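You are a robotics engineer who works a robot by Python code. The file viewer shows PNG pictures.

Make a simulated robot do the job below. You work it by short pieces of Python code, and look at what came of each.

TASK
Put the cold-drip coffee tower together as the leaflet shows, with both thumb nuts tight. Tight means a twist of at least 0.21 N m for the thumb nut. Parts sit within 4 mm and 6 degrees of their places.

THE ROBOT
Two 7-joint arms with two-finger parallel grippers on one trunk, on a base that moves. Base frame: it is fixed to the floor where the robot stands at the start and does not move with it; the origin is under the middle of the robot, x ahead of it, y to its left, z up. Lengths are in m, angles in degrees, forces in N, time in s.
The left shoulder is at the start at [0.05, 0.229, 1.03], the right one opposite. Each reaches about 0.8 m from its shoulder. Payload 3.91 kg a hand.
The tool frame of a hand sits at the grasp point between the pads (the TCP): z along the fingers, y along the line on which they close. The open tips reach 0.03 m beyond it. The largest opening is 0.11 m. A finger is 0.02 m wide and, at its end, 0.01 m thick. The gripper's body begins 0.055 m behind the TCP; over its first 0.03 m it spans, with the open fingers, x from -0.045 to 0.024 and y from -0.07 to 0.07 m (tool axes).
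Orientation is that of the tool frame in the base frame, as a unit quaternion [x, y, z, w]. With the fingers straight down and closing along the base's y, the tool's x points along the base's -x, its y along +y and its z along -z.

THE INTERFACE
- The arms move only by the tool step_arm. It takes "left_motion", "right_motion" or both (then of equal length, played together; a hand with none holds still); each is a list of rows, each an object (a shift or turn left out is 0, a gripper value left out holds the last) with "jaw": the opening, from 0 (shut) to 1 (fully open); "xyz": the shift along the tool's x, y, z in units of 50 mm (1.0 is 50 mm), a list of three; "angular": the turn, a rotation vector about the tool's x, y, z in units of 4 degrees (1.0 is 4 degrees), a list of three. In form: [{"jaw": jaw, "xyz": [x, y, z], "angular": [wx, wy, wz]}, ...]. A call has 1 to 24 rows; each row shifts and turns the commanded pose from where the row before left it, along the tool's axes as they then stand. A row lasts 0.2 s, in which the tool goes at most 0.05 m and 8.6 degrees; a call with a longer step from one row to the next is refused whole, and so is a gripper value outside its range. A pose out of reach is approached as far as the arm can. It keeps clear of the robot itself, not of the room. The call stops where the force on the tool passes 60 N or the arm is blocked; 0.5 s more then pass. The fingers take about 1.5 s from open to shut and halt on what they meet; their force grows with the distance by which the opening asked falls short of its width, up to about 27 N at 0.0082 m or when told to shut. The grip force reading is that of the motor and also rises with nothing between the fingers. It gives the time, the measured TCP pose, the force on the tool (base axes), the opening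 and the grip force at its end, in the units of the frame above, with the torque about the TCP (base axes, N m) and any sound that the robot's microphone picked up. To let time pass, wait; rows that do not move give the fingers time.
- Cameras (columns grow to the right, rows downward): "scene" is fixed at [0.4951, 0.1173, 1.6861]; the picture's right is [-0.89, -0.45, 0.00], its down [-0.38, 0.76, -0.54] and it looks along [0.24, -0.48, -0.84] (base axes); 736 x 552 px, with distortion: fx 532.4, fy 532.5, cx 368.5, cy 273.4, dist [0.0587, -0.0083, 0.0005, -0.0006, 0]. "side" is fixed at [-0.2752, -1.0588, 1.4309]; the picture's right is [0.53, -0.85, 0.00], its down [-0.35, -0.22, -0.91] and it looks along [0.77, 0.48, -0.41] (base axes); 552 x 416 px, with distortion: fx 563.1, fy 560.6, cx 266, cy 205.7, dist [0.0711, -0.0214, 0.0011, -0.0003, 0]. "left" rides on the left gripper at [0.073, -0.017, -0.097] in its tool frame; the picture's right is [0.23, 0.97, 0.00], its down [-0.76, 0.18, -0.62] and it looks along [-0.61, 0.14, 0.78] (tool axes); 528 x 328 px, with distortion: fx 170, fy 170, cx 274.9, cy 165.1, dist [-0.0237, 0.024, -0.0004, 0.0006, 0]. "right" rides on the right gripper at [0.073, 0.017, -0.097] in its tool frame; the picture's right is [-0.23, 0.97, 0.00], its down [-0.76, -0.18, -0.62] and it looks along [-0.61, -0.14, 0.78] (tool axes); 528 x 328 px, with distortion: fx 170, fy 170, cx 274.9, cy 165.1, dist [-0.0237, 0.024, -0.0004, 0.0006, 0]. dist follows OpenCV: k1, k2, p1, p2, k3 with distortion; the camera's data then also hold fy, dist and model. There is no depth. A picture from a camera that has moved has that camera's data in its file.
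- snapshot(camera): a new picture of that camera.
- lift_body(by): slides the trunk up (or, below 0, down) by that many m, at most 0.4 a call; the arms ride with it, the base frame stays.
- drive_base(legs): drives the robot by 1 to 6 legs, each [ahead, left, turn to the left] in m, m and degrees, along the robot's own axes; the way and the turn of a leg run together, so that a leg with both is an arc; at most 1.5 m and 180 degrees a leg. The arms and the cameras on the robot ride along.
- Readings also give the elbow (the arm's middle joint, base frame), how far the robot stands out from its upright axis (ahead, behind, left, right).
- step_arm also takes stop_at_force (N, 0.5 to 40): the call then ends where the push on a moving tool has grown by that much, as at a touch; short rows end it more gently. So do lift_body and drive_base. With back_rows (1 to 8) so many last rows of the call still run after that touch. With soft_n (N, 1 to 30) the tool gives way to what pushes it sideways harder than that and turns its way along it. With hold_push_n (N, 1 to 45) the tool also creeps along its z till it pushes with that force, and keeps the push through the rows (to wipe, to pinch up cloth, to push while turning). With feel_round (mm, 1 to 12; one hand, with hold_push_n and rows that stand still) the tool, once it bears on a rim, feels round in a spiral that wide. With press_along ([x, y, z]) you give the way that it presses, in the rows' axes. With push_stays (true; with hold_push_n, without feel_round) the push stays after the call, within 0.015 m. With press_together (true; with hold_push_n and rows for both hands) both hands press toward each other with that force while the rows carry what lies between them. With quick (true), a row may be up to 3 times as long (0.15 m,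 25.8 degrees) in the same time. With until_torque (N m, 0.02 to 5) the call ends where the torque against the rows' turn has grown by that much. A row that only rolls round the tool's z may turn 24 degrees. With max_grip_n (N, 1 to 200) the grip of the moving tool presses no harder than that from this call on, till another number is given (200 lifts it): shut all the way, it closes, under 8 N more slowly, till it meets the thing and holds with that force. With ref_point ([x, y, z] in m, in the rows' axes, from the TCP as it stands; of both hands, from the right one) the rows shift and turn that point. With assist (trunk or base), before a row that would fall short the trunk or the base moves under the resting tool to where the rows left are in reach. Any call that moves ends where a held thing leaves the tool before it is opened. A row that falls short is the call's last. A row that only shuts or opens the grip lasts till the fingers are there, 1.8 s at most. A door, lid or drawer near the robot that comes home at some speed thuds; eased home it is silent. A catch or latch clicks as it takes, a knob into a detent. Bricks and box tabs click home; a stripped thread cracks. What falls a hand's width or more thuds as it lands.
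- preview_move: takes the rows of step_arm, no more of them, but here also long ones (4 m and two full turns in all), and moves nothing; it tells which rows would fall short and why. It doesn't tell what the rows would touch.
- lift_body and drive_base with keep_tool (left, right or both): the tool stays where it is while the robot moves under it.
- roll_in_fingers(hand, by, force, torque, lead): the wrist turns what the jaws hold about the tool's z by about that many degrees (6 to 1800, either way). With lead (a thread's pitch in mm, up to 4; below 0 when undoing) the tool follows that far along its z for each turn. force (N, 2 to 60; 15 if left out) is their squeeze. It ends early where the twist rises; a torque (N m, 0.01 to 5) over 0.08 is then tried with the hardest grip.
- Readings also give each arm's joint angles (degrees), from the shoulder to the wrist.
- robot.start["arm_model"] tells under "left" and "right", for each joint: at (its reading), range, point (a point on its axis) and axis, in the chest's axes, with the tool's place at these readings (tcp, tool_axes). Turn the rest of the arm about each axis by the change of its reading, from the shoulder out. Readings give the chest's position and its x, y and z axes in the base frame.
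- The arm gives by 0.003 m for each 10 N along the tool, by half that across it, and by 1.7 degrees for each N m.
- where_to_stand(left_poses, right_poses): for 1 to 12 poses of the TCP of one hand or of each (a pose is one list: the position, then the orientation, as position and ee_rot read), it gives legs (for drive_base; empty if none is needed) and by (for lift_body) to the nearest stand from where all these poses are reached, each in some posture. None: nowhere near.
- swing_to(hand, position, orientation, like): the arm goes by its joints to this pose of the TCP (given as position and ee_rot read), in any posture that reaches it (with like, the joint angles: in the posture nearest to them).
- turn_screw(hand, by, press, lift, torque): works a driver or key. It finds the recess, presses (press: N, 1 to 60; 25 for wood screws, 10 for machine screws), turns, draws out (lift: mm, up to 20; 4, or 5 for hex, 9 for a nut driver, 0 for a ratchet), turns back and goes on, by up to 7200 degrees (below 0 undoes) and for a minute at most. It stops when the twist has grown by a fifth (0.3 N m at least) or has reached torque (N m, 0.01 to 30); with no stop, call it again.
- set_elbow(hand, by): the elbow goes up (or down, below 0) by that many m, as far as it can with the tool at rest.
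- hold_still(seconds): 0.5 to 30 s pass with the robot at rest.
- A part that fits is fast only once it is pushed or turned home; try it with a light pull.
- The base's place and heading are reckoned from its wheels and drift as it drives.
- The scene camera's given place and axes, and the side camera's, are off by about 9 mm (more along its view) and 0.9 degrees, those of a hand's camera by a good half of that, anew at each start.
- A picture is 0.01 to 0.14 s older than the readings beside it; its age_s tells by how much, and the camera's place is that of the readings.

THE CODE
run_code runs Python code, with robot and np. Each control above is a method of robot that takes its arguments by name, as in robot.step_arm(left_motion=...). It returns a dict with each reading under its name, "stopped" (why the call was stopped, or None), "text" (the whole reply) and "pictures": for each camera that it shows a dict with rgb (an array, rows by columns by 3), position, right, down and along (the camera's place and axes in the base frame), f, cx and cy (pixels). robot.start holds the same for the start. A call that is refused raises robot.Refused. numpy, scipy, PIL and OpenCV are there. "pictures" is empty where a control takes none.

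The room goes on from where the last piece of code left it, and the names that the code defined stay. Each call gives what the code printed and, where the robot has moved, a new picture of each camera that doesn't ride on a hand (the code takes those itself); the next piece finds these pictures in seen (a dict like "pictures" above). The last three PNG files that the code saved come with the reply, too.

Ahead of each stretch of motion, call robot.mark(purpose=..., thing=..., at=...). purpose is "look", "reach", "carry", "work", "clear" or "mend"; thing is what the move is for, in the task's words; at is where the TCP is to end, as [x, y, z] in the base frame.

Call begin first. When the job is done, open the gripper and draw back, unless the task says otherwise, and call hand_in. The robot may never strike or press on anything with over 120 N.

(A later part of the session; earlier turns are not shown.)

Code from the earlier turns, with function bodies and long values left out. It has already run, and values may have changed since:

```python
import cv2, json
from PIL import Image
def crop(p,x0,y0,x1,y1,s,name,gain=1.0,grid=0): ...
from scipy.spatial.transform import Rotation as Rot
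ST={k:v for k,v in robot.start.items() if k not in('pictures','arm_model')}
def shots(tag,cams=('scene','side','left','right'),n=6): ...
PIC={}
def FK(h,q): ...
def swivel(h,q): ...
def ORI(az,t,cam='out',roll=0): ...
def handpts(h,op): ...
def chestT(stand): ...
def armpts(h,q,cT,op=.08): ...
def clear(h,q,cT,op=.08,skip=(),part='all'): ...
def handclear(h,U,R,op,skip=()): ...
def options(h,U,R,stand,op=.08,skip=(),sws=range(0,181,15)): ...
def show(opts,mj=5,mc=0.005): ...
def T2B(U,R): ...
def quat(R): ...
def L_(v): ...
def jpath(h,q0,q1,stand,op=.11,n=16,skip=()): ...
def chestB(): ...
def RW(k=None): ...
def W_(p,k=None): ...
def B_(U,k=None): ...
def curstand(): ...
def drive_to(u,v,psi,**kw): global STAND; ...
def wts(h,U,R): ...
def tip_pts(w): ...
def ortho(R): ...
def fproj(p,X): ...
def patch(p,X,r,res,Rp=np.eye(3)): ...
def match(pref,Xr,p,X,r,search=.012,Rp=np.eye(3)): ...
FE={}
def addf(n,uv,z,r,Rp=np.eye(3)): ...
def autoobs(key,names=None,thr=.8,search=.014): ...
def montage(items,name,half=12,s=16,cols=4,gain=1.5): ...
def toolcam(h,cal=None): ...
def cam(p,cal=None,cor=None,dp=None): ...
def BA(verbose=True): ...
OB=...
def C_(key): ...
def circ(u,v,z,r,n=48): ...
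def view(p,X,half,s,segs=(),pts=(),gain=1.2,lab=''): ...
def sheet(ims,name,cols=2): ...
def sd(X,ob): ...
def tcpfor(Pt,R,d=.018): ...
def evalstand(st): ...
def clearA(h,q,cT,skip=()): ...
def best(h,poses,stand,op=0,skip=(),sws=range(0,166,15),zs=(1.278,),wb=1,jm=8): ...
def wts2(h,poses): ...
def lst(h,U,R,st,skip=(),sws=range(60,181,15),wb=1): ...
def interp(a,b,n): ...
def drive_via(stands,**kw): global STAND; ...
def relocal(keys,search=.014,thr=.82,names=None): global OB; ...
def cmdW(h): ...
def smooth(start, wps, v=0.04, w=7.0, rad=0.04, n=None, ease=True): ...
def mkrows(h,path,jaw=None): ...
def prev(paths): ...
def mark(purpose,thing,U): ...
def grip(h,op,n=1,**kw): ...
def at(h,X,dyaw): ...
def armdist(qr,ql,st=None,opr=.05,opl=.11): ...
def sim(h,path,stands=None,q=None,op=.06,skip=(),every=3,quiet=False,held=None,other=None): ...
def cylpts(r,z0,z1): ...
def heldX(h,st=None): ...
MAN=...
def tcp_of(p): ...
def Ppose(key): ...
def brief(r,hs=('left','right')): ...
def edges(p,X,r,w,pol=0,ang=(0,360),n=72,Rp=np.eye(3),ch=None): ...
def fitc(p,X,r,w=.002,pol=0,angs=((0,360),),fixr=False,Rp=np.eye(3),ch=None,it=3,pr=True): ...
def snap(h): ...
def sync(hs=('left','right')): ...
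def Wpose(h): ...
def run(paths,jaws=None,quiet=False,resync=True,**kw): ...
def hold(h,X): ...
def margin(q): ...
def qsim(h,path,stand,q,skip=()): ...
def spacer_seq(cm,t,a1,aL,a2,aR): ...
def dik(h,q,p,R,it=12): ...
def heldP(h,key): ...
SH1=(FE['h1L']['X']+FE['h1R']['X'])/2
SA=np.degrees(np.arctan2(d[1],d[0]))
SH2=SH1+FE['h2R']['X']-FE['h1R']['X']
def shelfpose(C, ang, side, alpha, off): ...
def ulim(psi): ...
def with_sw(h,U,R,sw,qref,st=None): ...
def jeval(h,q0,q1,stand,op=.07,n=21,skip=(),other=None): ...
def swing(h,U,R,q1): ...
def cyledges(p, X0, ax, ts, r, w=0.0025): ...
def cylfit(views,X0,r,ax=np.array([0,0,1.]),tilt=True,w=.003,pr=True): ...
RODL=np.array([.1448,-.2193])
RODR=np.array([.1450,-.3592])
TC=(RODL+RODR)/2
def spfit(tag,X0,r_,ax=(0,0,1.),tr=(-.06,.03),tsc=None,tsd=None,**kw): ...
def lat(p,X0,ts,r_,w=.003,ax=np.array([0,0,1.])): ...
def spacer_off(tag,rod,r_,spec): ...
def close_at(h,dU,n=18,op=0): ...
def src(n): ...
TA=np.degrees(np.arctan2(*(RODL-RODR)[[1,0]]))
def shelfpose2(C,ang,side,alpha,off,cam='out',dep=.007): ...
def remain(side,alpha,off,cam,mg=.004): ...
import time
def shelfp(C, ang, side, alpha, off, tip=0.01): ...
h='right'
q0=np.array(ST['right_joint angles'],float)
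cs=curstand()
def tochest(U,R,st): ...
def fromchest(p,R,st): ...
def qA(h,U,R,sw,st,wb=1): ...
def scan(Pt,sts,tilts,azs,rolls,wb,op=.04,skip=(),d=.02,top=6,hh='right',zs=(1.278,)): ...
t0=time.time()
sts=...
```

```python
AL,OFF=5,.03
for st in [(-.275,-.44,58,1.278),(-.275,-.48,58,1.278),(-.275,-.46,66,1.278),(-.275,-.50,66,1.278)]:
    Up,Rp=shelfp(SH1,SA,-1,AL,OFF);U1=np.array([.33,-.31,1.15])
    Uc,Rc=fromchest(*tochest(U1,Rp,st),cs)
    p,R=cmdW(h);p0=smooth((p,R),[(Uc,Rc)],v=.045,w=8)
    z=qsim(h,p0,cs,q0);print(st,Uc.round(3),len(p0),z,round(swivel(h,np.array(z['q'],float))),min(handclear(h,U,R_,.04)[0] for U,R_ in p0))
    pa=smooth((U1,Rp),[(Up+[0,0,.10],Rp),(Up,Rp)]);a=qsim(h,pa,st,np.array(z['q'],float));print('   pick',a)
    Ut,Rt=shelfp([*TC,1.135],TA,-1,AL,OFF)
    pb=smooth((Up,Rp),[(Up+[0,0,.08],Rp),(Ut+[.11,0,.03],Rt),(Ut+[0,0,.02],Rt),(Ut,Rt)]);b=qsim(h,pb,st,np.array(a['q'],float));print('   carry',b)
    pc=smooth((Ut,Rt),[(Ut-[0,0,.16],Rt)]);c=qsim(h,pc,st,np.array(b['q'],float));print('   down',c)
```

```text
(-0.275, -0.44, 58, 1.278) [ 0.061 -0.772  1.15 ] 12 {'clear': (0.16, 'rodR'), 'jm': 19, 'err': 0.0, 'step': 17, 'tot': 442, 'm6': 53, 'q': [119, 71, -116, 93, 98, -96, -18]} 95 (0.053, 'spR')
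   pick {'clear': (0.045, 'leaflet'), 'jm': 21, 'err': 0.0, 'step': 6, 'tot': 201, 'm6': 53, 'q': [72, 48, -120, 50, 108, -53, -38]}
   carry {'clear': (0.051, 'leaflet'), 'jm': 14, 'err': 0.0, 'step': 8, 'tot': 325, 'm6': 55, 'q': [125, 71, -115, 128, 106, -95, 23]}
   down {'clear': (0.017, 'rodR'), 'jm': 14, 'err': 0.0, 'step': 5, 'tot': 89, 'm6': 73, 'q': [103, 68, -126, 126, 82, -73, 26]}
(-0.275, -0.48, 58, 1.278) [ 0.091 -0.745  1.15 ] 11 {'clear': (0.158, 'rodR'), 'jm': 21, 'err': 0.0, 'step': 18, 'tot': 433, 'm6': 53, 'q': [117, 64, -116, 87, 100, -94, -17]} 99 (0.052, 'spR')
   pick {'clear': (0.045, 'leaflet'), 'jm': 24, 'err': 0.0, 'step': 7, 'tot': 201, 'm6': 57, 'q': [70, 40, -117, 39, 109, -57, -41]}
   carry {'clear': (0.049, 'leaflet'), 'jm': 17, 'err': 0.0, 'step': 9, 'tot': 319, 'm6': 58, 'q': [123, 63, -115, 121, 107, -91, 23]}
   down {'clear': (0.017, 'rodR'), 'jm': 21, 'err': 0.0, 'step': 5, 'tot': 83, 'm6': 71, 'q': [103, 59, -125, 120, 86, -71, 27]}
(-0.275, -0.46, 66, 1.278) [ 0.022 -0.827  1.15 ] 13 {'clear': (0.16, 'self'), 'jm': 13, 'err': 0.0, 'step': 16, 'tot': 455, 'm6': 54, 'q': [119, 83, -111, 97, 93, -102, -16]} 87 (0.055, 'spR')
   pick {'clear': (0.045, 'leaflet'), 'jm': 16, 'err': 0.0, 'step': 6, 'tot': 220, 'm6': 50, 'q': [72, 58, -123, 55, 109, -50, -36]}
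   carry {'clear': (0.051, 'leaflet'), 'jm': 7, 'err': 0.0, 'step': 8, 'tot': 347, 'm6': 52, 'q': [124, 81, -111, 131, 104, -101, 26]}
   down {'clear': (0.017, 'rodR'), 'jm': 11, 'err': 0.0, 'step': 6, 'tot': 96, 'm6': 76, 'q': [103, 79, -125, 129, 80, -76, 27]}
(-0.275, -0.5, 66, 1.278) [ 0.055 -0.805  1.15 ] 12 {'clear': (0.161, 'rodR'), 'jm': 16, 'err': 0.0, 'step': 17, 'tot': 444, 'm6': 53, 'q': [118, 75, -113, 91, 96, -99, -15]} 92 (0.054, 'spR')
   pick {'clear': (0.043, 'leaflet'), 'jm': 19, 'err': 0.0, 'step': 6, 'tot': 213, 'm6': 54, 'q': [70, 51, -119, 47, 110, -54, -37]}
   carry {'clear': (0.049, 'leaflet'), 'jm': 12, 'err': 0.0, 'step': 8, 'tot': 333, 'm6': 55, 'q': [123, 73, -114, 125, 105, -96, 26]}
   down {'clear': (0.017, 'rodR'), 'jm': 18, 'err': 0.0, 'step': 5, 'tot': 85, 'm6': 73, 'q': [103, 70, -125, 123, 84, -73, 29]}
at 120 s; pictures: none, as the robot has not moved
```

```python
def V(yaw,tl=0,az=0):
    # near-vertical tool, camera toward azimuth yaw, fingers leaning tl deg toward azimuth az
    R0=ORI(yaw,0);a=np.radians(az);return Rot.from_rotvec(np.radians(tl)*np.array([np.sin(a),-np.cos(a),0])).as_matrix()@R0
print(V(0,10,0)[:,2],V(30,10,90)[:,2])
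items={'amber':([.2296,-.0618,.875],V(-150),('amber',)),'amberT':([*TC,1.012],V(-135),()),'amberUp':([*TC,1.16],V(-135),()),
 'filter':([.516,-.462,.831],V(170,8,-30),('filter',)),'sieve':([.147,-.457,.792],V(-120),('sieve',)),
 'ye1':([.151,-.639,.895],V(-120),('ye1',)),'ye2':([.151,-.759,.895],V(-120),('ye2',)),'yeL':([*RODL,1.225],V(-120),()),'yeR':([*RODR,1.225],V(-120),()),
 'sh2':(SH2+[0,-.03,0],V(-84,5,-84),('sh2',)),'valve':([.3956,-.0565,.825],V(-150),('valve',))}
for st in [(-.275,-.42,60),(-.275,-.46,60),(-.275,-.50,60),(-.272,-.46,70),(-.272,-.50,70)]:
    print(st)
    for k,(Pt,R1,sk) in items.items():
        U1=tcpfor(Pt,R1,.02);print('   ',k,handclear(h,U1,R1,.06,sk+('table',))[0],best(h,[(U1,R1)],st,skip=sk,wb=-1,sws=range(60,181,10)))
```

```text
[ 0.1736  0.     -0.9848] [ 0.      0.1736 -0.9848]
(-0.275, -0.42, 60)
    amber (0.024, 'fridge') (0.045, 'fridge', 1.278, 110, [[80, 31, -112, 60, 96, -62, 59]])
    amberT (0.022, 'rodR') (0.052, 'rodR', 1.278, 70, [[22, 65, -25, 131, 72, -104, 64]])
    amberUp (0.062, 'rodL') (0.182, 'self', 1.278, 80, [[89, 76, -68, 130, 103, -106, 71]])
    filter (0.027, 'wall') (0.017, 'leaflet', 1.278, 150, [[71, 63, -135, 35, 136, -46, 31]])
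    sieve (0.036, 'base') (0.049, 'spR', 1.278, 90, [[-47, 51, 5, 120, 40, -67, 22]])
    ye1 (0.086, 'ye2') (0.063, 'self', 1.278, 60, [[-51, 3, 64, 128, 46, -98, -43]])
    ye2 (0.079, 'counter') (0.059, 'self', 1.278, 60, [[-51, 2, 80, 111, 51, -97, -66]])
    yeL (0.118, 'rodL') (0.197, 'fridge', 1.278, 110, [[147, 54, -130, 113, 122, -88, 47]])
    yeR (0.118, 'rodR') (-1,)
    sh2 (0.006, 'sh1') (-1,)
    valve (-0.001, 'rack') (-1,)
(-0.275, -0.46, 60)
    amber (0.024, 'fridge') (0.042, 'fridge', 1.278, 120, [[82, 20, -122, 44, 111, -61, 51]])
    amberT (0.022, 'rodR') (0.052, 'rodR', 1.278, 70, [[37, 61, -40, 125, 72, -103, 66]])
    amberUp (0.062, 'rodL') (0.198, 'self', 1.278, 80, [[90, 68, -70, 123, 101, -106, 72]])
    filter (0.027, 'wall') (0.015, 'leaflet', 1.278, 150, [[71, 57, -136, 31, 137, -48, 34]])
    sieve (0.036, 'base') (0.049, 'spR', 1.278, 70, [[-36, 42, 2, 118, 36, -78, 17]])
    ye1 (0.086, 'ye2') (0.074, 'self', 1.278, 60, [[-51, 6, 57, 131, 44, -98, -34]])
    ye2 (0.079, 'counter') (0.057, 'self', 1.278, 60, [[-51, 1, 76, 118, 49, -98, -59]])
    yeL (0.118, 'rodL') (0.198, 'fridge', 1.278, 120, [[147, 44, -135, 106, 126, -82, 43]])
    yeR (0.118, 'rodR') (0.179, 'self', 1.278, 90, [[159, 75, -130, 128, 119, -102, 50]])
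    sh2 (0.006, 'sh1') (-1,)
    valve (-0.001, 'rack') (-1,)
(-0.275, -0.5, 60)
    amber (0.024, 'fridge') (-1,)
    amberT (0.022, 'rodR') (0.052, 'rodR', 1.278, 70, [[48, 56, -50, 118, 72, -102, 67]])
    amberUp (0.062, 'rodL') (0.218, 'self', 1.278, 90, [[107, 61, -93, 116, 103, -98, 71]])
    filter (0.027, 'wall') (-1,)
    sieve (0.036, 'base') (0.049, 'spR', 1.278, 60, [[-26, 40, -3, 116, 34, -83, 18]])
    ye1 (0.086, 'ye2') (0.173, 'leaflet', 1.278, 180, [[158, 62, 115, 134, 0, -18, 102]])
    ye2 (0.079, 'counter') (0.058, 'self', 1.278, 60, [[-51, 1, 70, 123, 48, -98, -52]])
    yeL (0.118, 'rodL') (0.197, 'fridge', 1.278, 110, [[131, 43, -118, 97, 119, -90, 47]])
    yeR (0.118, 'rodR') (0.191, 'self', 1.278, 90, [[135, 70, -108, 122, 116, -103, 53]])
    sh2 (0.006, 'sh1') (-1,)
    valve (-0.001, 'rack') (-1,)
(-0.272, -0.46, 70)
    amber (0.024, 'fridge') (0.045, 'fridge', 1.278, 120, [[85, 38, -123, 62, 105, -57, 61]])
    amberT (0.022, 'rodR') (0.052, 'rodR', 1.278, 70, [[1, 67, -3, 133, 71, -104, 67]])
    amberUp (0.062, 'rodL') (0.192, 'self', 1.278, 80, [[86, 84, -65, 131, 104, -106, 74]])
    filter (0.027, 'wall') (0.022, 'leaflet', 1.278, 150, [[68, 74, -131, 42, 133, -43, 35]])
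    sieve (0.036, 'base') (0.049, 'rodR', 1.278, 80, [[-52, 35, 16, 121, 36, -73, 16]])
    ye1 (0.086, 'ye2') (0.028, 'self', 1.278, 60, [[-51, -8, 71, 129, 45, -98, -44]])
    ye2 (0.079, 'counter') (0.025, 'self', 1.278, 60, [[-51, -8, 87, 113, 51, -97, -67]])
    yeL (0.118, 'rodL') (0.195, 'fridge', 1.278, 100, [[148, 64, -128, 114, 117, -95, 53]])
    yeR (0.118, 'rodR') (-1,)
    sh2 (0.006, 'sh1') (-1,)
    valve (-0.001, 'rack') (-1,)
(-0.272, -0.5, 70)
    amber (0.024, 'fridge') (0.043, 'fridge', 1.278, 110, [[78, 31, -109, 47, 100, -64, 55]])
    amberT (0.022, 'rodR') (0.052, 'rodR', 1.278, 70, [[21, 66, -23, 127, 72, -103, 69]])
    amberUp (0.062, 'rodL') (0.209, 'self', 1.278, 90, [[127, 77, -112, 125, 105, -97, 73]])
    filter (0.027, 'wall') (0.021, 'leaflet', 1.278, 150, [[70, 69, -134, 39, 134, -45, 38]])
    sieve (0.036, 'base') (0.049, 'spR', 1.278, 70, [[-43, 36, 11, 120, 34, -78, 19]])
    ye1 (0.086, 'ye2') (0.038, 'self', 1.278, 60, [[-52, -4, 63, 133, 43, -98, -35]])
    ye2 (0.079, 'counter') (0.023, 'self', 1.278, 60, [[-50, -9, 83, 119, 49, -98, -60]])
    yeL (0.118, 'rodL') (0.196, 'fridge', 1.278, 110, [[148, 55, -134, 107, 120, -88, 49]])
    yeR (0.118, 'rodR') (-1,)
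    sh2 (0.006, 'sh1') (-1,)
    valve (-0.001, 'rack') (-1,)
at 120 s; pictures: none, as the robot has not moved
```

```python
def chain(h,st,q,start,segs):
    cur=start
    for name,wps,sk in segs:
        pa=smooth(cur,wps);a=qsim(h,pa,st,q,sk);q=np.array(a['q'],float);cur=pa[-1]
        print('   ',name,a,'sw',round(swivel(h,q)))
    return q
up=lambda P_,dz:(P_[0]+np.array([0,0,dz]),P_[1])
for st in [(-.277,-.45,62,1.278),(-.277,-.47,68,1.278)]:
    Pp=shelfp(SH1,SA,-1,AL,OFF);U1=np.array([.33,-.31,1.15]);Pt=shelfp([*TC,1.135],TA,-1,AL,OFF)
    p0=smooth(cmdW(h),[fromchest(*tochest(U1,Pp[1],st),cs)],v=.045,w=8);z=qsim(h,p0,cs,q0);print(st,z)
    Pa=(tcpfor([.2296,-.0618,.875],V(-135),.02),V(-135));Pat=(tcpfor([*TC,1.012],V(-135),.02),V(-135))
    Rf=V(170,8,-30);Pf=(tcpfor([.516,-.462,.831],Rf,.02),Rf)
    chain(h,st,np.array(z['q'],float),(U1,Pp[1]),[('pick',[up(Pp,.1),Pp],()),('carry',[up(Pp,.08),(Pt[0]+[.11,0,.02],Pt[1]),Pt],()),('down',[up(Pt,-.16)],()),
      ('toamber',[up(Pt,-.02),up(Pa,.2),Pa],()),('amberT',[up(Pa,.2),up(Pat,.09),Pat],()),
      ('filter',[up(Pat,.12),(np.array([.40,-.32,1.10]),Rf),(np.array([.5,-.42,1.0]),Rf),Pf],())])
```

```text
(-0.277, -0.45, 62, 1.278) {'clear': (0.161, 'rodR'), 'jm': 16, 'err': 0.0, 'step': 17, 'tot': 449, 'm6': 53, 'q': [119, 77, -114, 95, 95, -99, -17]}
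    pick {'clear': (0.045, 'leaflet'), 'jm': 19, 'err': 0.0, 'step': 6, 'tot': 210, 'm6': 52, 'q': [72, 53, -121, 52, 108, -52, -37]} sw 129
    carry {'clear': (0.051, 'leaflet'), 'jm': 12, 'err': 0.0, 'step': 8, 'tot': 321, 'm6': 54, 'q': [124, 76, -113, 129, 105, -98, 24]} sw 92
    down {'clear': (0.017, 'rodR'), 'jm': 13, 'err': 0.0, 'step': 5, 'tot': 92, 'm6': 74, 'q': [103, 73, -125, 128, 81, -74, 26]} sw 104
    toamber {'clear': (0.028, 'rodR'), 'jm': 13, 'err': 0.0, 'step': 10, 'tot': 314, 'm6': 61, 'q': [81, 27, -116, 52, 103, -61, 41]} sw 114
    amberT {'clear': (0.044, 'fridge'), 'jm': 15, 'err': 0.0, 'step': 12, 'tot': 278, 'm6': 63, 'q': [110, 73, -125, 128, 85, -74, 71]} sw 103
    filter {'clear': (0.014, 'leaflet'), 'jm': 15, 'err': 0.0, 'step': 9, 'tot': 407, 'm6': 49, 'q': [65, 63, -121, 33, 126, -49, 35]} sw 140
(-0.277, -0.47, 68, 1.278) {'clear': (0.159, 'self'), 'jm': 12, 'err': 0.0, 'step': 16, 'tot': 459, 'm6': 54, 'q': [118, 85, -109, 96, 92, -103, -16]}
    pick {'clear': (0.046, 'leaflet'), 'jm': 15, 'err': 0.0, 'step': 6, 'tot': 224, 'm6': 50, 'q': [72, 59, -122, 55, 110, -50, -36]} sw 131
    carry {'clear': (0.052, 'leaflet'), 'jm': 8, 'err': 0.0, 'step': 8, 'tot': 338, 'm6': 52, 'q': [122, 83, -109, 131, 103, -102, 26]} sw 88
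    down {'clear': (0.017, 'rodR'), 'jm': 12, 'err': 0.0, 'step': 6, 'tot': 95, 'm6': 76, 'q': [103, 81, -124, 129, 80, -76, 27]} sw 102
    toamber {'clear': (0.028, 'rodR'), 'jm': 12, 'err': 0.0, 'step': 10, 'tot': 316, 'm6': 61, 'q': [81, 34, -115, 55, 102, -61, 43]} sw 114
    amberT {'clear': (0.044, 'fridge'), 'jm': 13, 'err': 0.0, 'step': 11, 'tot': 277, 'm6': 63, 'q': [110, 80, -124, 129, 84, -77, 72]} sw 100
    filter {'clear': (0.018, 'leaflet'), 'jm': 13, 'err': 0.0, 'step': 11, 'tot': 430, 'm6': 46, 'q': [65, 70, -124, 37, 130, -46, 36]} sw 145
at 120 s; pictures: none, as the robot has not moved
```

```python
RST=(-.277,-.47,64,1.2782)
Pp=shelfp(SH1,SA,-1,AL,OFF);U1=np.array([.34,-.31,1.15])
Pc=fromchest(*tochest(U1,Pp[1],RST),cs)
p,R=cmdW(h)
p0=smooth((p,R),[Pc],v=.045,w=8)
qz=sim(h,p0,op=.05,every=4)
def sweep(stands,qs,n=12,ops=(.07,.07)):
    s0=np.array(curstand());out=[]
    for s1 in stands:
        s1=np.r_[s1[:3],s0[3]]
        for t in np.linspace(0,1,n):
            s=s0+(s1-s0)*t;cT=chestT(s)
            for hh,op in zip(('left','right'),ops):
                q=qs[hh];f=FK(hh,q);U=cT[1]@f['p']+cT[0];out.append((min(clearA(hh,q,cT),handclear(hh,U,cT[1]@f['R'],op)[0]),hh,round(t,2),U.round(3).tolist()))
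            out.append(((round(ulim(s[2])-s[0],3)+1,'scanner'),'b',round(t,2),0))
        s0=s1
    for hh in('left','right','b'): print('  ',min(o for o in out if o[1]==hh))
sweep([RST],{'left':np.array(ST['left_joint angles'],float),'right':qz})
```

```text
3 [ 0.059 -0.516  1.006] [  87   55 -113  123   31  -55   76] sw 102 err 0.0 (0.173, 'self') (0.13, 'ye1')  0.338
   7 [ 0.055 -0.663  1.077] [ 109   75 -116  116   83  -65   18] sw 98 err 0.0 (0.188, 'appl') (0.16, 'ye1')  0.338
   11 [ 0.052 -0.802  1.144] [ 118   77 -114   94   95  -96  -16] sw 92 err 0.0 (0.183, 'appl') (0.194, 'counter')  0.338
   12 [ 0.052 -0.814  1.15 ] [ 119   76 -114   91   95  -99  -19] sw 91 err 0.0 (0.184, 'appl') (0.198, 'counter')  0.338
  worst arm (0.16, 'rodR') hand (0.054, 'spR') held (9, '') arms 0.338 err 0.0 end [ 119   76 -114   91   95  -99  -19] sw 91
   ((0.142, 'fridge'), 'left', np.float64(0.0), [-0.285, -0.028, 0.886])
   ((0.077, 'leaflet'), 'right', np.float64(0.82), [0.328, -0.406, 1.15])
   ((np.float64(1.004), 'scanner'), 'b', np.float64(1.0), 0)
at 120 s; pictures: none, as the robot has not moved
```

```python
mark('reach','shelf (first)',Pp[0])
r=run({h:p0},{h:.068},max_grip_n=200)
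r=drive_via([RST[:3]]);brief(r)
shots('s37')
relocal(['s37_right','s37_left'])
sync();print(curstand(),cmdW(h)[0])
crop(PIC['s37_right'],0,0,528,328,2,'c.png',gain=1.1)
```

```text
right at [ 0.048  -0.8137  1.1538] track err mm [-3.7  0.7  3.8] deg [-0.3   0.03 -0.16]
t 123.5 stopped: None
  right F [-0.4 -0.3 -0.3] M [ 0.01 -0.01  0.01] w 0.0686 g 0.0 q [ 118   77 -111   92   94 -101  -18] sw 90
stand 8 [-0.2767 -0.4694 63.3138  1.2769]
t 126.5 stopped: None
  left F [-0.5  0.1 -0.4] M [ 0.02  0.01 -0.01] w 0.0721 g 0.1 q [  63   93 -119  134 -148   44   56] sw 124
  right F [ 0.1 -0.2 -0.2] M [-0.01  0.01  0.01] w 0.0686 g 0.2 q [ 118   77 -111   92   94 -101  -18] sw 90
no features
(np.float64(-0.27666187429234174), np.float64(-0.4694481701818227), np.float64(63.31377028529502), np.float64(1.2769)) [ 0.3389 -0.318   1.155 ]
at 126 s; pictures: scene, side, c.png
```

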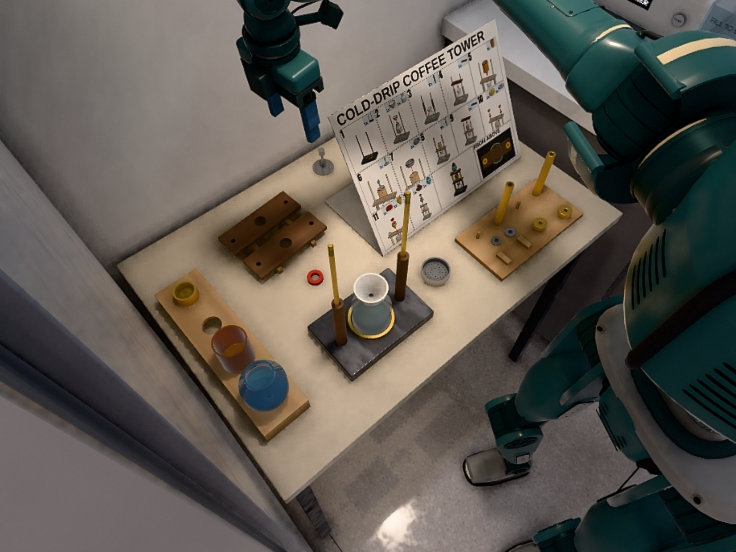

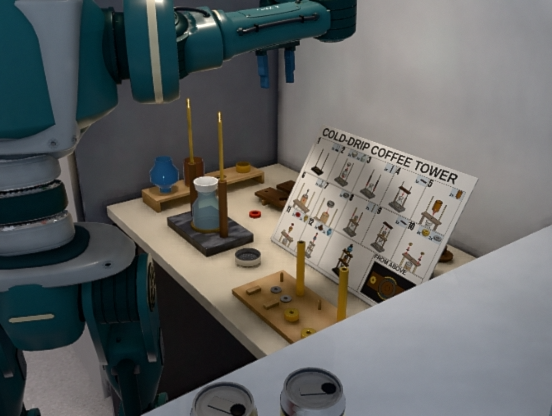

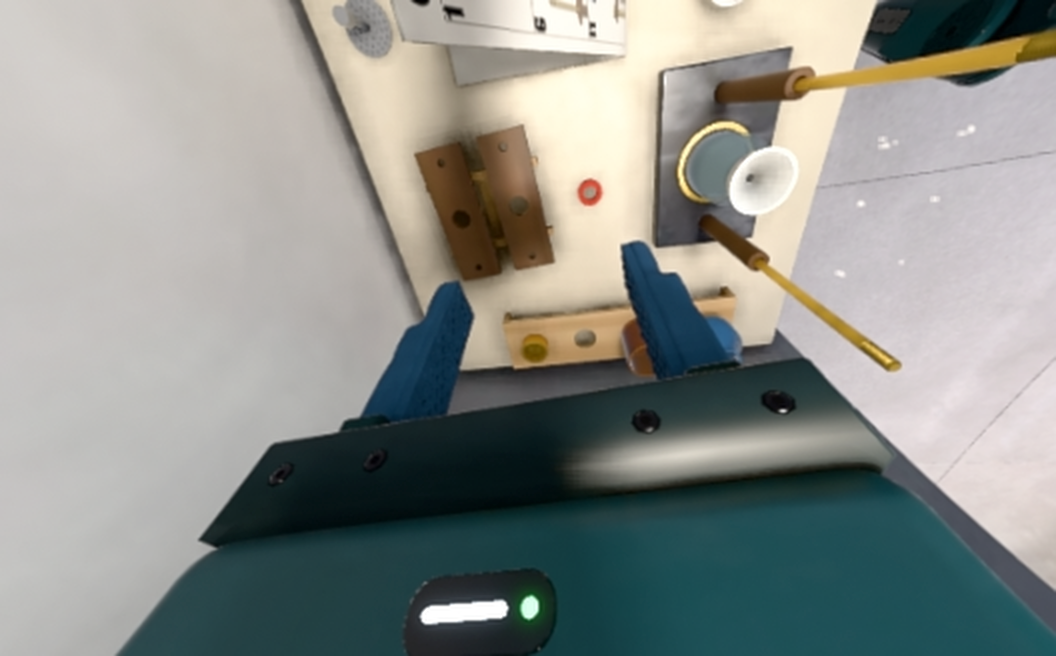

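```python
def overlay(key,names=None,s=3,name='c.png',box=None):
    p=C_(key);im=cv2.resize(p['rgb'],None,fx=s,fy=s,interpolation=cv2.INTER_CUBIC)
    for n,f in FE.items():
        if names and n not in names: continue
        if (f['X']-p['position'])@p['along']<.02: continue
        uv=fproj(p,f['X'])[0]
        if 0<uv[0]<p['rgb'].shape[1] and 0<uv[1]<p['rgb'].shape[0]:
            c=tuple(int(round((x+.5)*s-.5)) for x in uv);cv2.circle(im,c,2,(255,0,255),-1);cv2.putText(im,n,(c[0]+5,c[1]-4),0,.4,(0,200,0),1)
    if box: im=im[box[1]*s:box[3]*s,box[0]*s:box[2]*s]
    Image.fromarray(im).save(name)
overlay('s37_right',s=4,box=(150,0,470,200))
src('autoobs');print(MAN[-4:]);print({k:FE[k]['X'].round(4) for k in ['red','valve','h1L','h1R','h2L','h2R','ring','filterdisc','rodL top','rodR top','basecorner','basecorner2','basec3','basec4']})
```

```text
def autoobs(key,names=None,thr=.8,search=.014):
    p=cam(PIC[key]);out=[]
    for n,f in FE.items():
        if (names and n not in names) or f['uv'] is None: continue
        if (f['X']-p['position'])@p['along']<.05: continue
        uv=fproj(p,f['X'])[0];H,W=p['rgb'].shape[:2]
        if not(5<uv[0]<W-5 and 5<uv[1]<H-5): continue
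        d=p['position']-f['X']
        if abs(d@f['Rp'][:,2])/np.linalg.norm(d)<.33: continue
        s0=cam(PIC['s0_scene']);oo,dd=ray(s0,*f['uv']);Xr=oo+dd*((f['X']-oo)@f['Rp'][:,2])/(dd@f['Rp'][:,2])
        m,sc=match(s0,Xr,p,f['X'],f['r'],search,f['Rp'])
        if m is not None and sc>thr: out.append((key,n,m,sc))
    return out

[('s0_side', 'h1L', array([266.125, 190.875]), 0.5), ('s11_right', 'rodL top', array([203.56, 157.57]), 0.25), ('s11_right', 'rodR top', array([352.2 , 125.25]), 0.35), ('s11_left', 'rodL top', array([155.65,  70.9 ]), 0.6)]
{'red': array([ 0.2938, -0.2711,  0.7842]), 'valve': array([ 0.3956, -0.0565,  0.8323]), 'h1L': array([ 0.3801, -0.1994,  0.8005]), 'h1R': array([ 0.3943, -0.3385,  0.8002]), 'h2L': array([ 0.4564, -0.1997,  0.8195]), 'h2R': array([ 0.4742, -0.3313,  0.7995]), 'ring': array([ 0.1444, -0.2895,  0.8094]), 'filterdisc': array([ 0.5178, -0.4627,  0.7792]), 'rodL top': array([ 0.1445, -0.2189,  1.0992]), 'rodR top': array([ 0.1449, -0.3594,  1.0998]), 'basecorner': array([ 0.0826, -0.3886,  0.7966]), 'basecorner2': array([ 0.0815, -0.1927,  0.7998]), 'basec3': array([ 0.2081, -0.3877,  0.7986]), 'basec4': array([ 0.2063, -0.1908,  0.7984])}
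at 126 s; pictures: c.png
```

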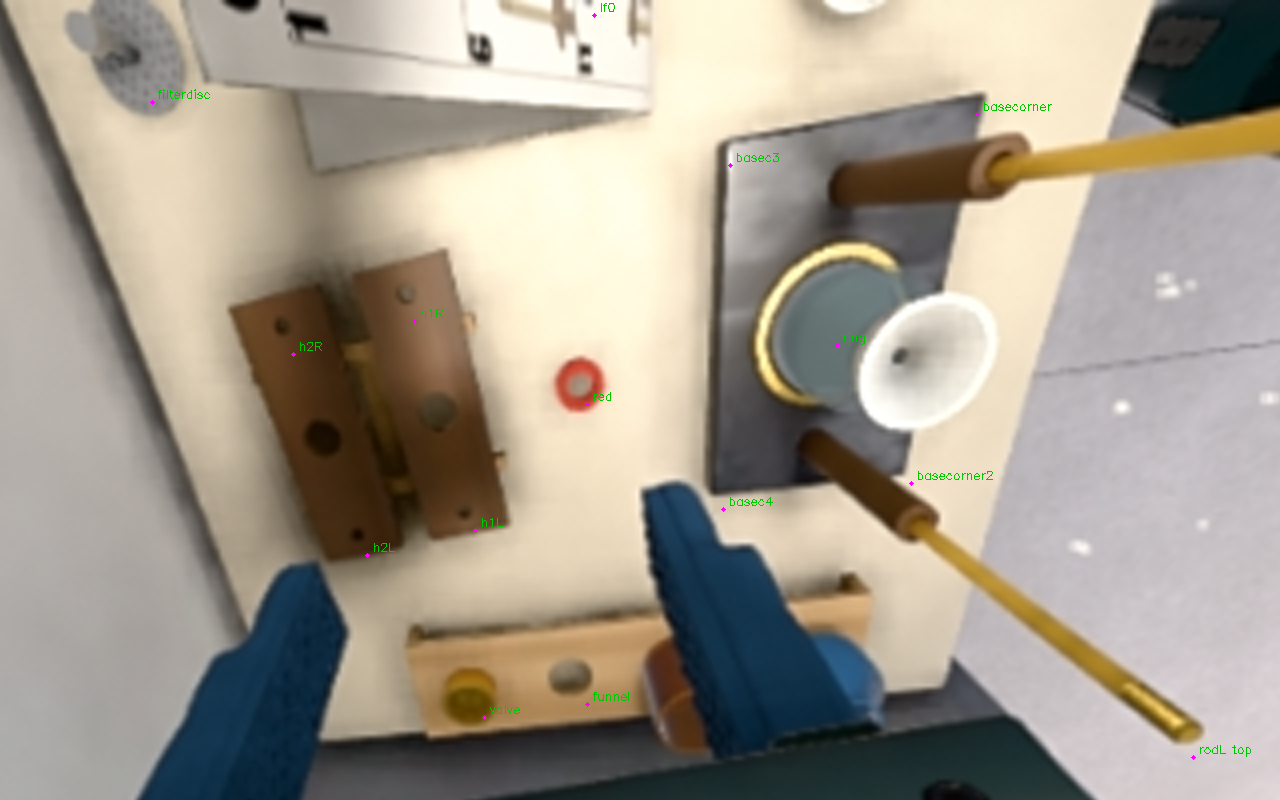

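```python
def px(x,y,s,x0,y0): return np.array([(x+.5)/s-.5+x0,(y+.5)/s-.5+y0])
FE['h2L']['X']=np.array([.4600,-.1921,.7998])
for n,(x,y) in {'h1R':(406,292),'h1L':(465,513),'h2R':(282,327),'red':(579,384),'rodL top':(1189,733)}.items(): MAN.append(('s37_right',n,px(x,y,4,150,0),.4))
relocal(['s37_right'],search=.008,thr=.75)
sync();print(curstand(),cmdW(h)[0],[(o[1],round(o[3],2)) for o in OB if o[0]=='s37_right'])
overlay('s37_right',s=4,box=(150,0,470,200))
```

```text
stand 8 cor mm/deg [-0.47  6.18  0.63] +- [0.95 0.88 0.14] {'s37_right': (9, 0.2)}
(np.float64(-0.2762689567141081), np.float64(-0.46834853982605607), np.float64(64.52410231397263), np.float64(1.2769)) [ 0.3359 -0.3039  1.155 ] [('red', 0.82), ('valve', 0.76), ('h2L', 0.81), ('h2R', 0.8)]
at 126 s; pictures: c.png
```

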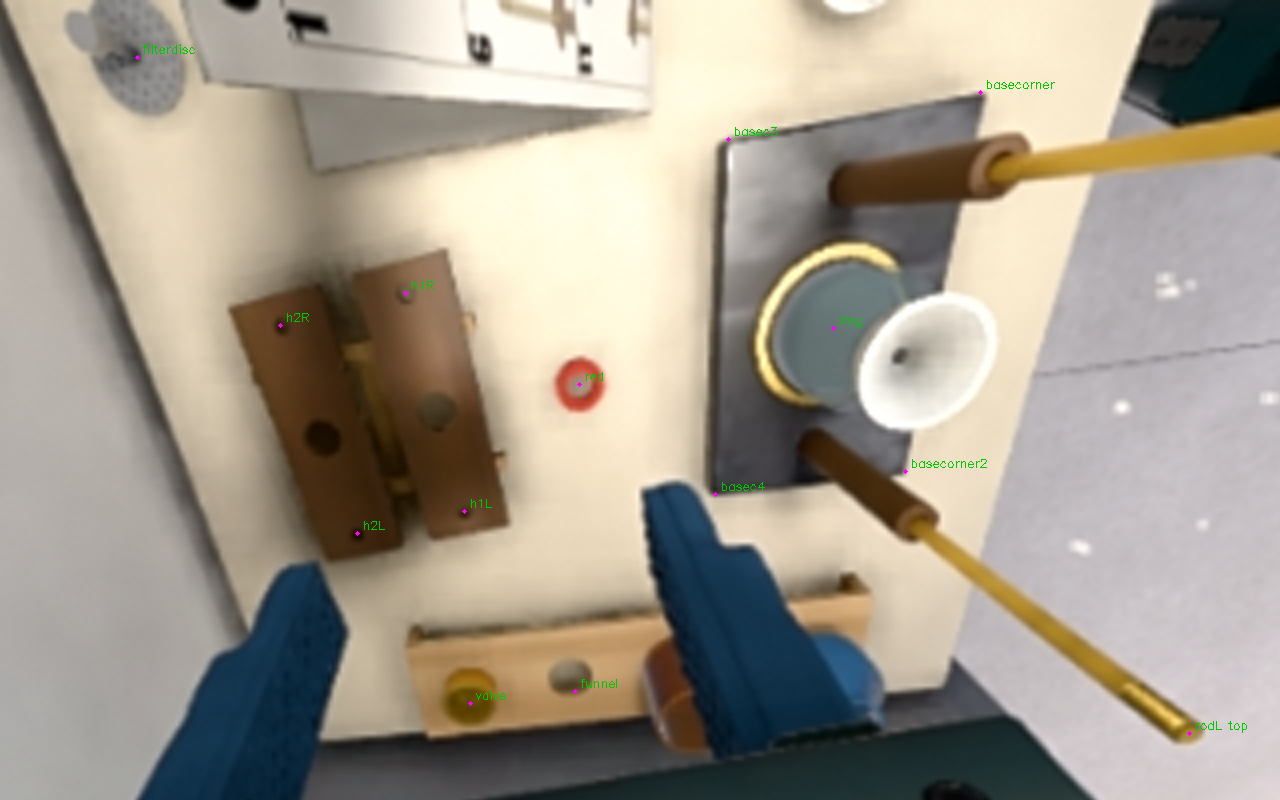

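```python
U,R=Wpose(h);T=lambda X:np.array(X)@R.T+U
def boxsegs(a,b):
    c=[[a[0],b[0]],[a[1],b[1]],[a[2],b[2]]];S=[]
    for i in range(3):
        for s in(0,1):
            for t in(0,1):
                P_=np.zeros((2,3));P_[:,i]=c[i];P_[:,(i+1)%3]=c[(i+1)%3][s];P_[:,(i+2)%3]=c[(i+2)%3][t];S.append(P_)
    return S
segs=[T([[x,0,.03],[x,0,-.14]]) for x in(.03,.05,.07)]+[T([[0,0,z],[.1,0,z]]) for z in(-.055,-.085,-.105,-.125)]
a=view(C_('s37_scene'),T([.03,0,-.06]),75,6,segs,[T([.073,.017,-.097])],gain=1.6)
dS=np.array([np.cos(np.radians(SA)),np.sin(np.radians(SA)),0]);nS=np.array([dS[1],-dS[0],0])
def shelfsegs(C,d,n,th=.012,L=.09,W=.025):
    z=np.cross(n,d);S=[P_[:,:1]*d+P_[:,1:2]*n+P_[:,2:]*z+C for P_ in boxsegs((-L,-W,-th),(L,W,0))]
    return S
segs=shelfsegs(SH1,dS,nS)+[np.array([SH1+dS*t-nS*.04+[0,0,-.012],SH1+dS*t+nS*.05+[0,0,-.012]]) for t in(-.04,.04)]
b=view(C_('s36_scene'),SH1,56,8,segs,gain=1.4)
sheet([a,b],'a.png')
```

```text
at 126 s; pictures: a.png
```

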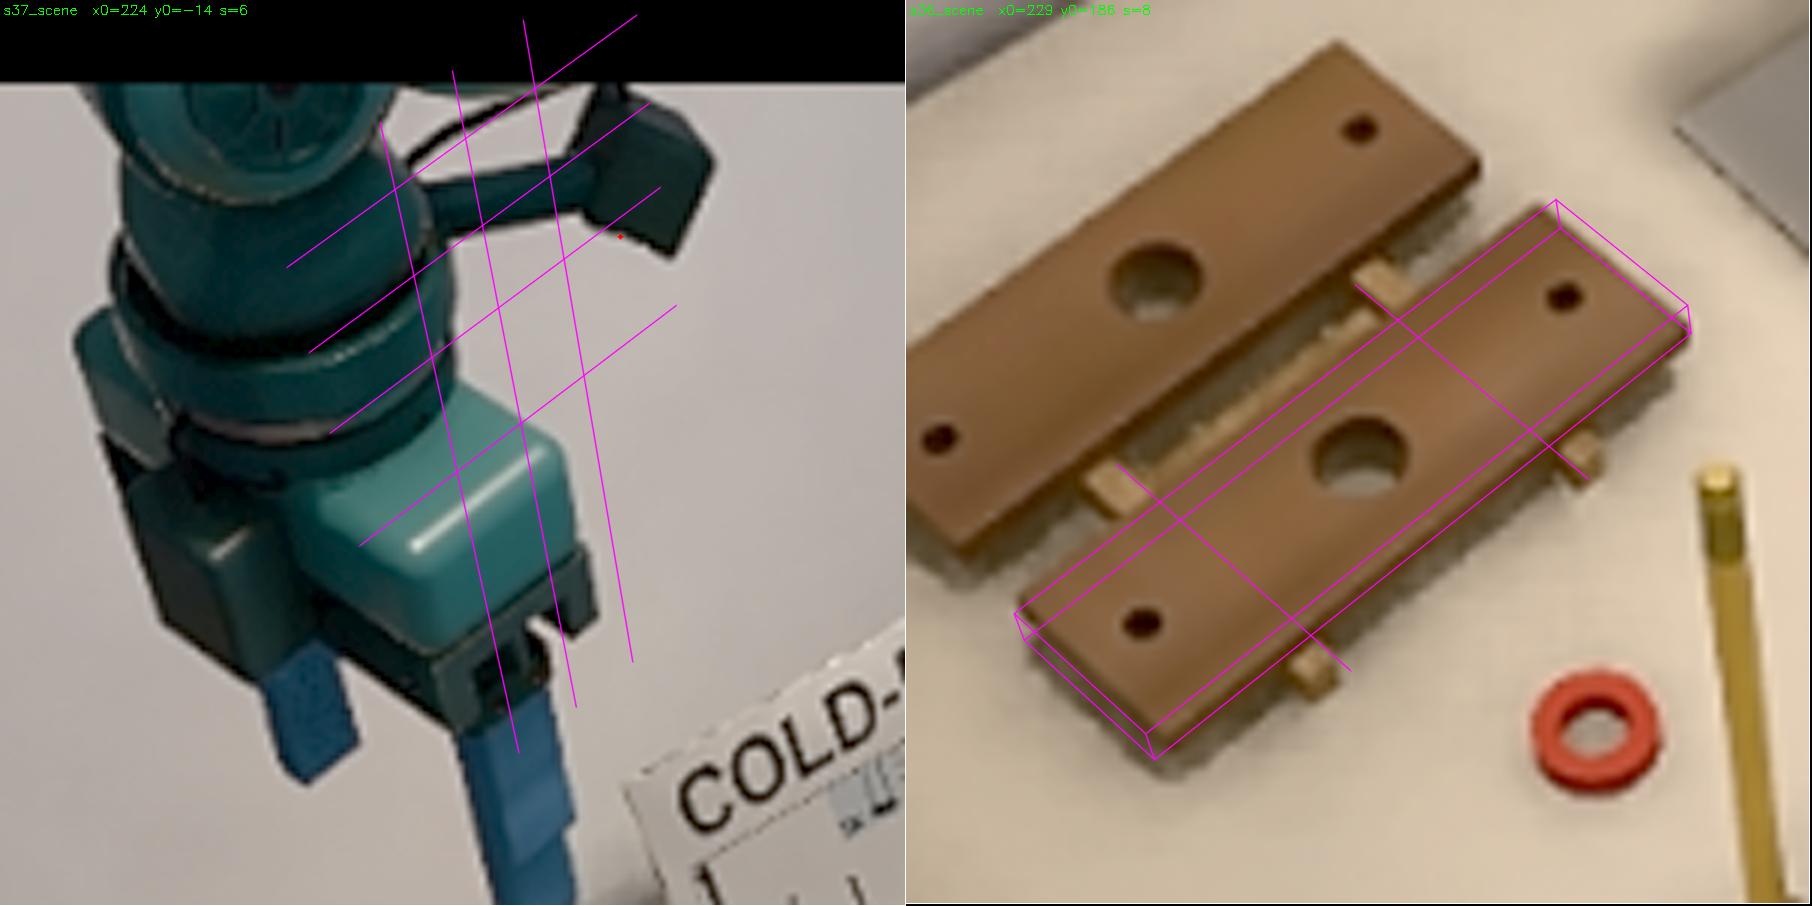

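```python
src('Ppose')
ks=[k for k in PIC if k.endswith('_right') and k.replace('_right','_scene') in PIC]
ims=[]
for k in ks:
    U,R=Ppose(k)
    for c in('scene','side','left'):
        kk=k.replace('right',c)
        if kk not in PIC: continue
        p=C_(kk);X=U+R@[.078,.018,-.105];d=X-p['position'];dist=np.linalg.norm(d)
        if d@p['along']<0: continue
        uv=fproj(p,X)[0]
        if 15<uv[0]<p['rgb'].shape[1]-15 and 15<uv[1]<p['rgb'].shape[0]-15: print(kk,'px/cm',round(p['f']/dist/100,1),'dir in tool',(R.T@d/dist).round(2))
```

```text
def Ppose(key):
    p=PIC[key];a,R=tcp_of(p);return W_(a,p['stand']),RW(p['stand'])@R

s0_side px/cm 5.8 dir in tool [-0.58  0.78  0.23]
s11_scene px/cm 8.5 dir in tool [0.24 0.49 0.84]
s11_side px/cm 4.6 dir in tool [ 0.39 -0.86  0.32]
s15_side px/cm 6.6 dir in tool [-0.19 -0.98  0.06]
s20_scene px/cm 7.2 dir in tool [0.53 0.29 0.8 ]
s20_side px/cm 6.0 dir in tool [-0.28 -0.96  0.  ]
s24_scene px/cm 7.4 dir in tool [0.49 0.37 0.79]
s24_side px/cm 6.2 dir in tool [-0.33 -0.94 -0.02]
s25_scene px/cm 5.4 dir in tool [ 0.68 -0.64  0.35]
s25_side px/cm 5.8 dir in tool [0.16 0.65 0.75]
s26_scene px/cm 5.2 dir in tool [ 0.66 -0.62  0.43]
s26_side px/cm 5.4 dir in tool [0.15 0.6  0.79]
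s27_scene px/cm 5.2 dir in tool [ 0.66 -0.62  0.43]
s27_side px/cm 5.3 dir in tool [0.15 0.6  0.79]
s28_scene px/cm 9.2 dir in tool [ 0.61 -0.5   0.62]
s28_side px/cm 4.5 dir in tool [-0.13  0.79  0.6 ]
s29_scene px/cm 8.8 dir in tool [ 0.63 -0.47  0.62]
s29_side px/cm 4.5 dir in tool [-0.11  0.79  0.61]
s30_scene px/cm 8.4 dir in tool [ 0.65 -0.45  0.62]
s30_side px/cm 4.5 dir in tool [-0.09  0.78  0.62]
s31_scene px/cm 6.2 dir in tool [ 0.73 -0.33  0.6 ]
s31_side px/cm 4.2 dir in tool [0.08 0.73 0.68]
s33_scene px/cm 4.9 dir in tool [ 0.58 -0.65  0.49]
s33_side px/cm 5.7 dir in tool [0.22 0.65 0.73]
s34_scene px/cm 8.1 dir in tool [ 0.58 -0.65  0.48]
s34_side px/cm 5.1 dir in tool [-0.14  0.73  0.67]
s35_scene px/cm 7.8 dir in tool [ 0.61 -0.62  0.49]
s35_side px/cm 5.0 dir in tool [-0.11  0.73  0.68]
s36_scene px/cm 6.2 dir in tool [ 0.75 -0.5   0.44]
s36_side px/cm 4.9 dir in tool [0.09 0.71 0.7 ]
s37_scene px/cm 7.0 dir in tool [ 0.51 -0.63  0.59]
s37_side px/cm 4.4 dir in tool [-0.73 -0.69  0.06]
at 126 s; pictures: none, as the robot has not moved
```

```python
rr=np.array([-.23,.97,0]);al=np.array([-.61,-.14,.78]);dn=np.cross(al,rr);c0=np.array([.073,.017,-.097])
def camsegs(w=.021,hh=.011,dp=.023): return [c0+P_[:,:1]*rr+P_[:,1:2]*dn+P_[:,2:]*al for P_ in boxsegs((-w,-hh,-dp),(w,hh,0))]
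ims=[]
for kk in ['s11_scene','s24_scene','s29_scene','s34_scene','s37_scene','s37_side','s15_side','s24_side']:
    U,R=Ppose(kk.split('_')[0]+'_right');p=C_(kk)
    ims.append(view(p,U+R@[.06,.018,-.105],40,5,[s@R.T+U for s in camsegs()]+[np.array([[.07,0,.03],[.07,0,-.13]])@R.T+U],gain=2))
sheet(ims,'a.png',4)
```

```text
at 126 s; pictures: a.png
```

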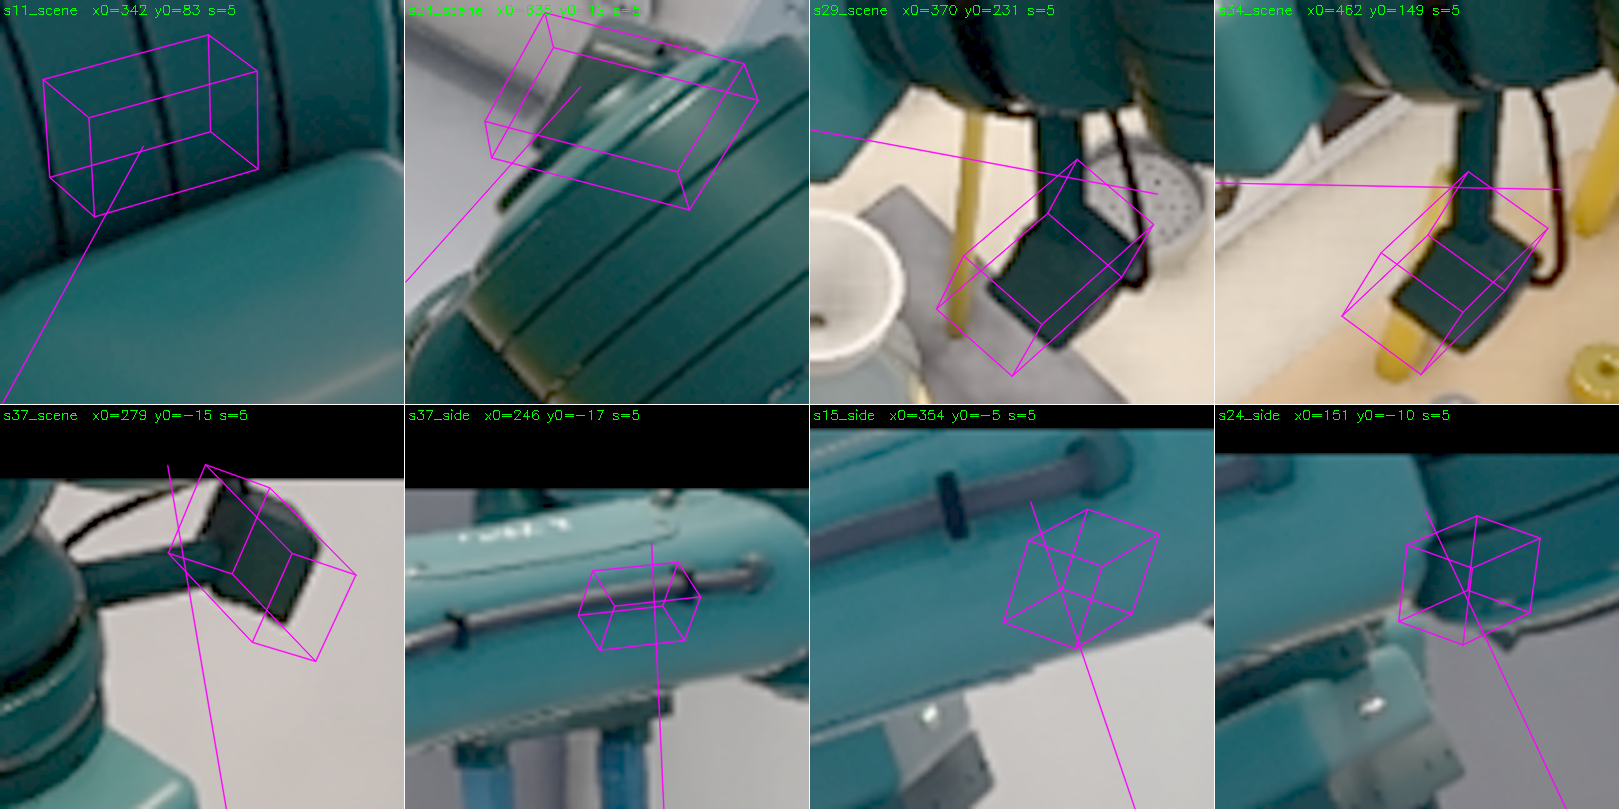

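```python
AL,OFF=0,-.010
Pp=shelfp(SH1,SA,-1,AL,OFF,tip=.010)
path=smooth(cmdW(h),[up(Pp,.12),up(Pp,.05)],v=.045,rad=.06)
sim(h,path,op=.066,every=3)
mark('reach','shelf (first)',Pp[0])
r=run({h:path},{h:.066})
shots('s38',('right','scene','side'))
p=C_('s38_right')
a=view(p,SH1,150,4,shelfsegs(SH1,dS,nS,.01,.088),gain=1.4)
sheet([a],'a.png',1)
```

```text
2 [ 0.358 -0.284  1.061] [ 107   74 -116   86   94  -83  -21] sw 100 err 0.0 (0.158, 'leaflet') (0.112, 'leaflet')  0.338
   5 [ 0.382 -0.262  0.951] [  91   65 -119   71  100  -64  -28] sw 114 err 0.0 (0.109, 'leaflet') (0.038, 'leaflet')  0.338
   8 [ 0.386 -0.259  0.87 ] [  78   57 -118   58  106  -54  -33] sw 122 err 0.0 (0.074, 'leaflet') (0.038, 'leaflet')  0.338
  worst arm (0.074, 'leaflet') hand (0.038, 'leaflet') held (9, '') arms 0.338 err 0.0 end [  78   57 -118   58  106  -54  -33] sw 122
right at [ 0.3853 -0.2571  0.8694] track err mm [-0.9  1.9 -0.9] deg [-0.07  0.01 -0.1 ]
t 128.6 stopped: None
  right F [-0.1  0.1  0.3] M [-0.02 -0.01 -0.04] w 0.0658 g 0.0 q [  77   57 -117   58  106  -55  -34] sw 121
at 129 s; pictures: scene, side, a.png
```

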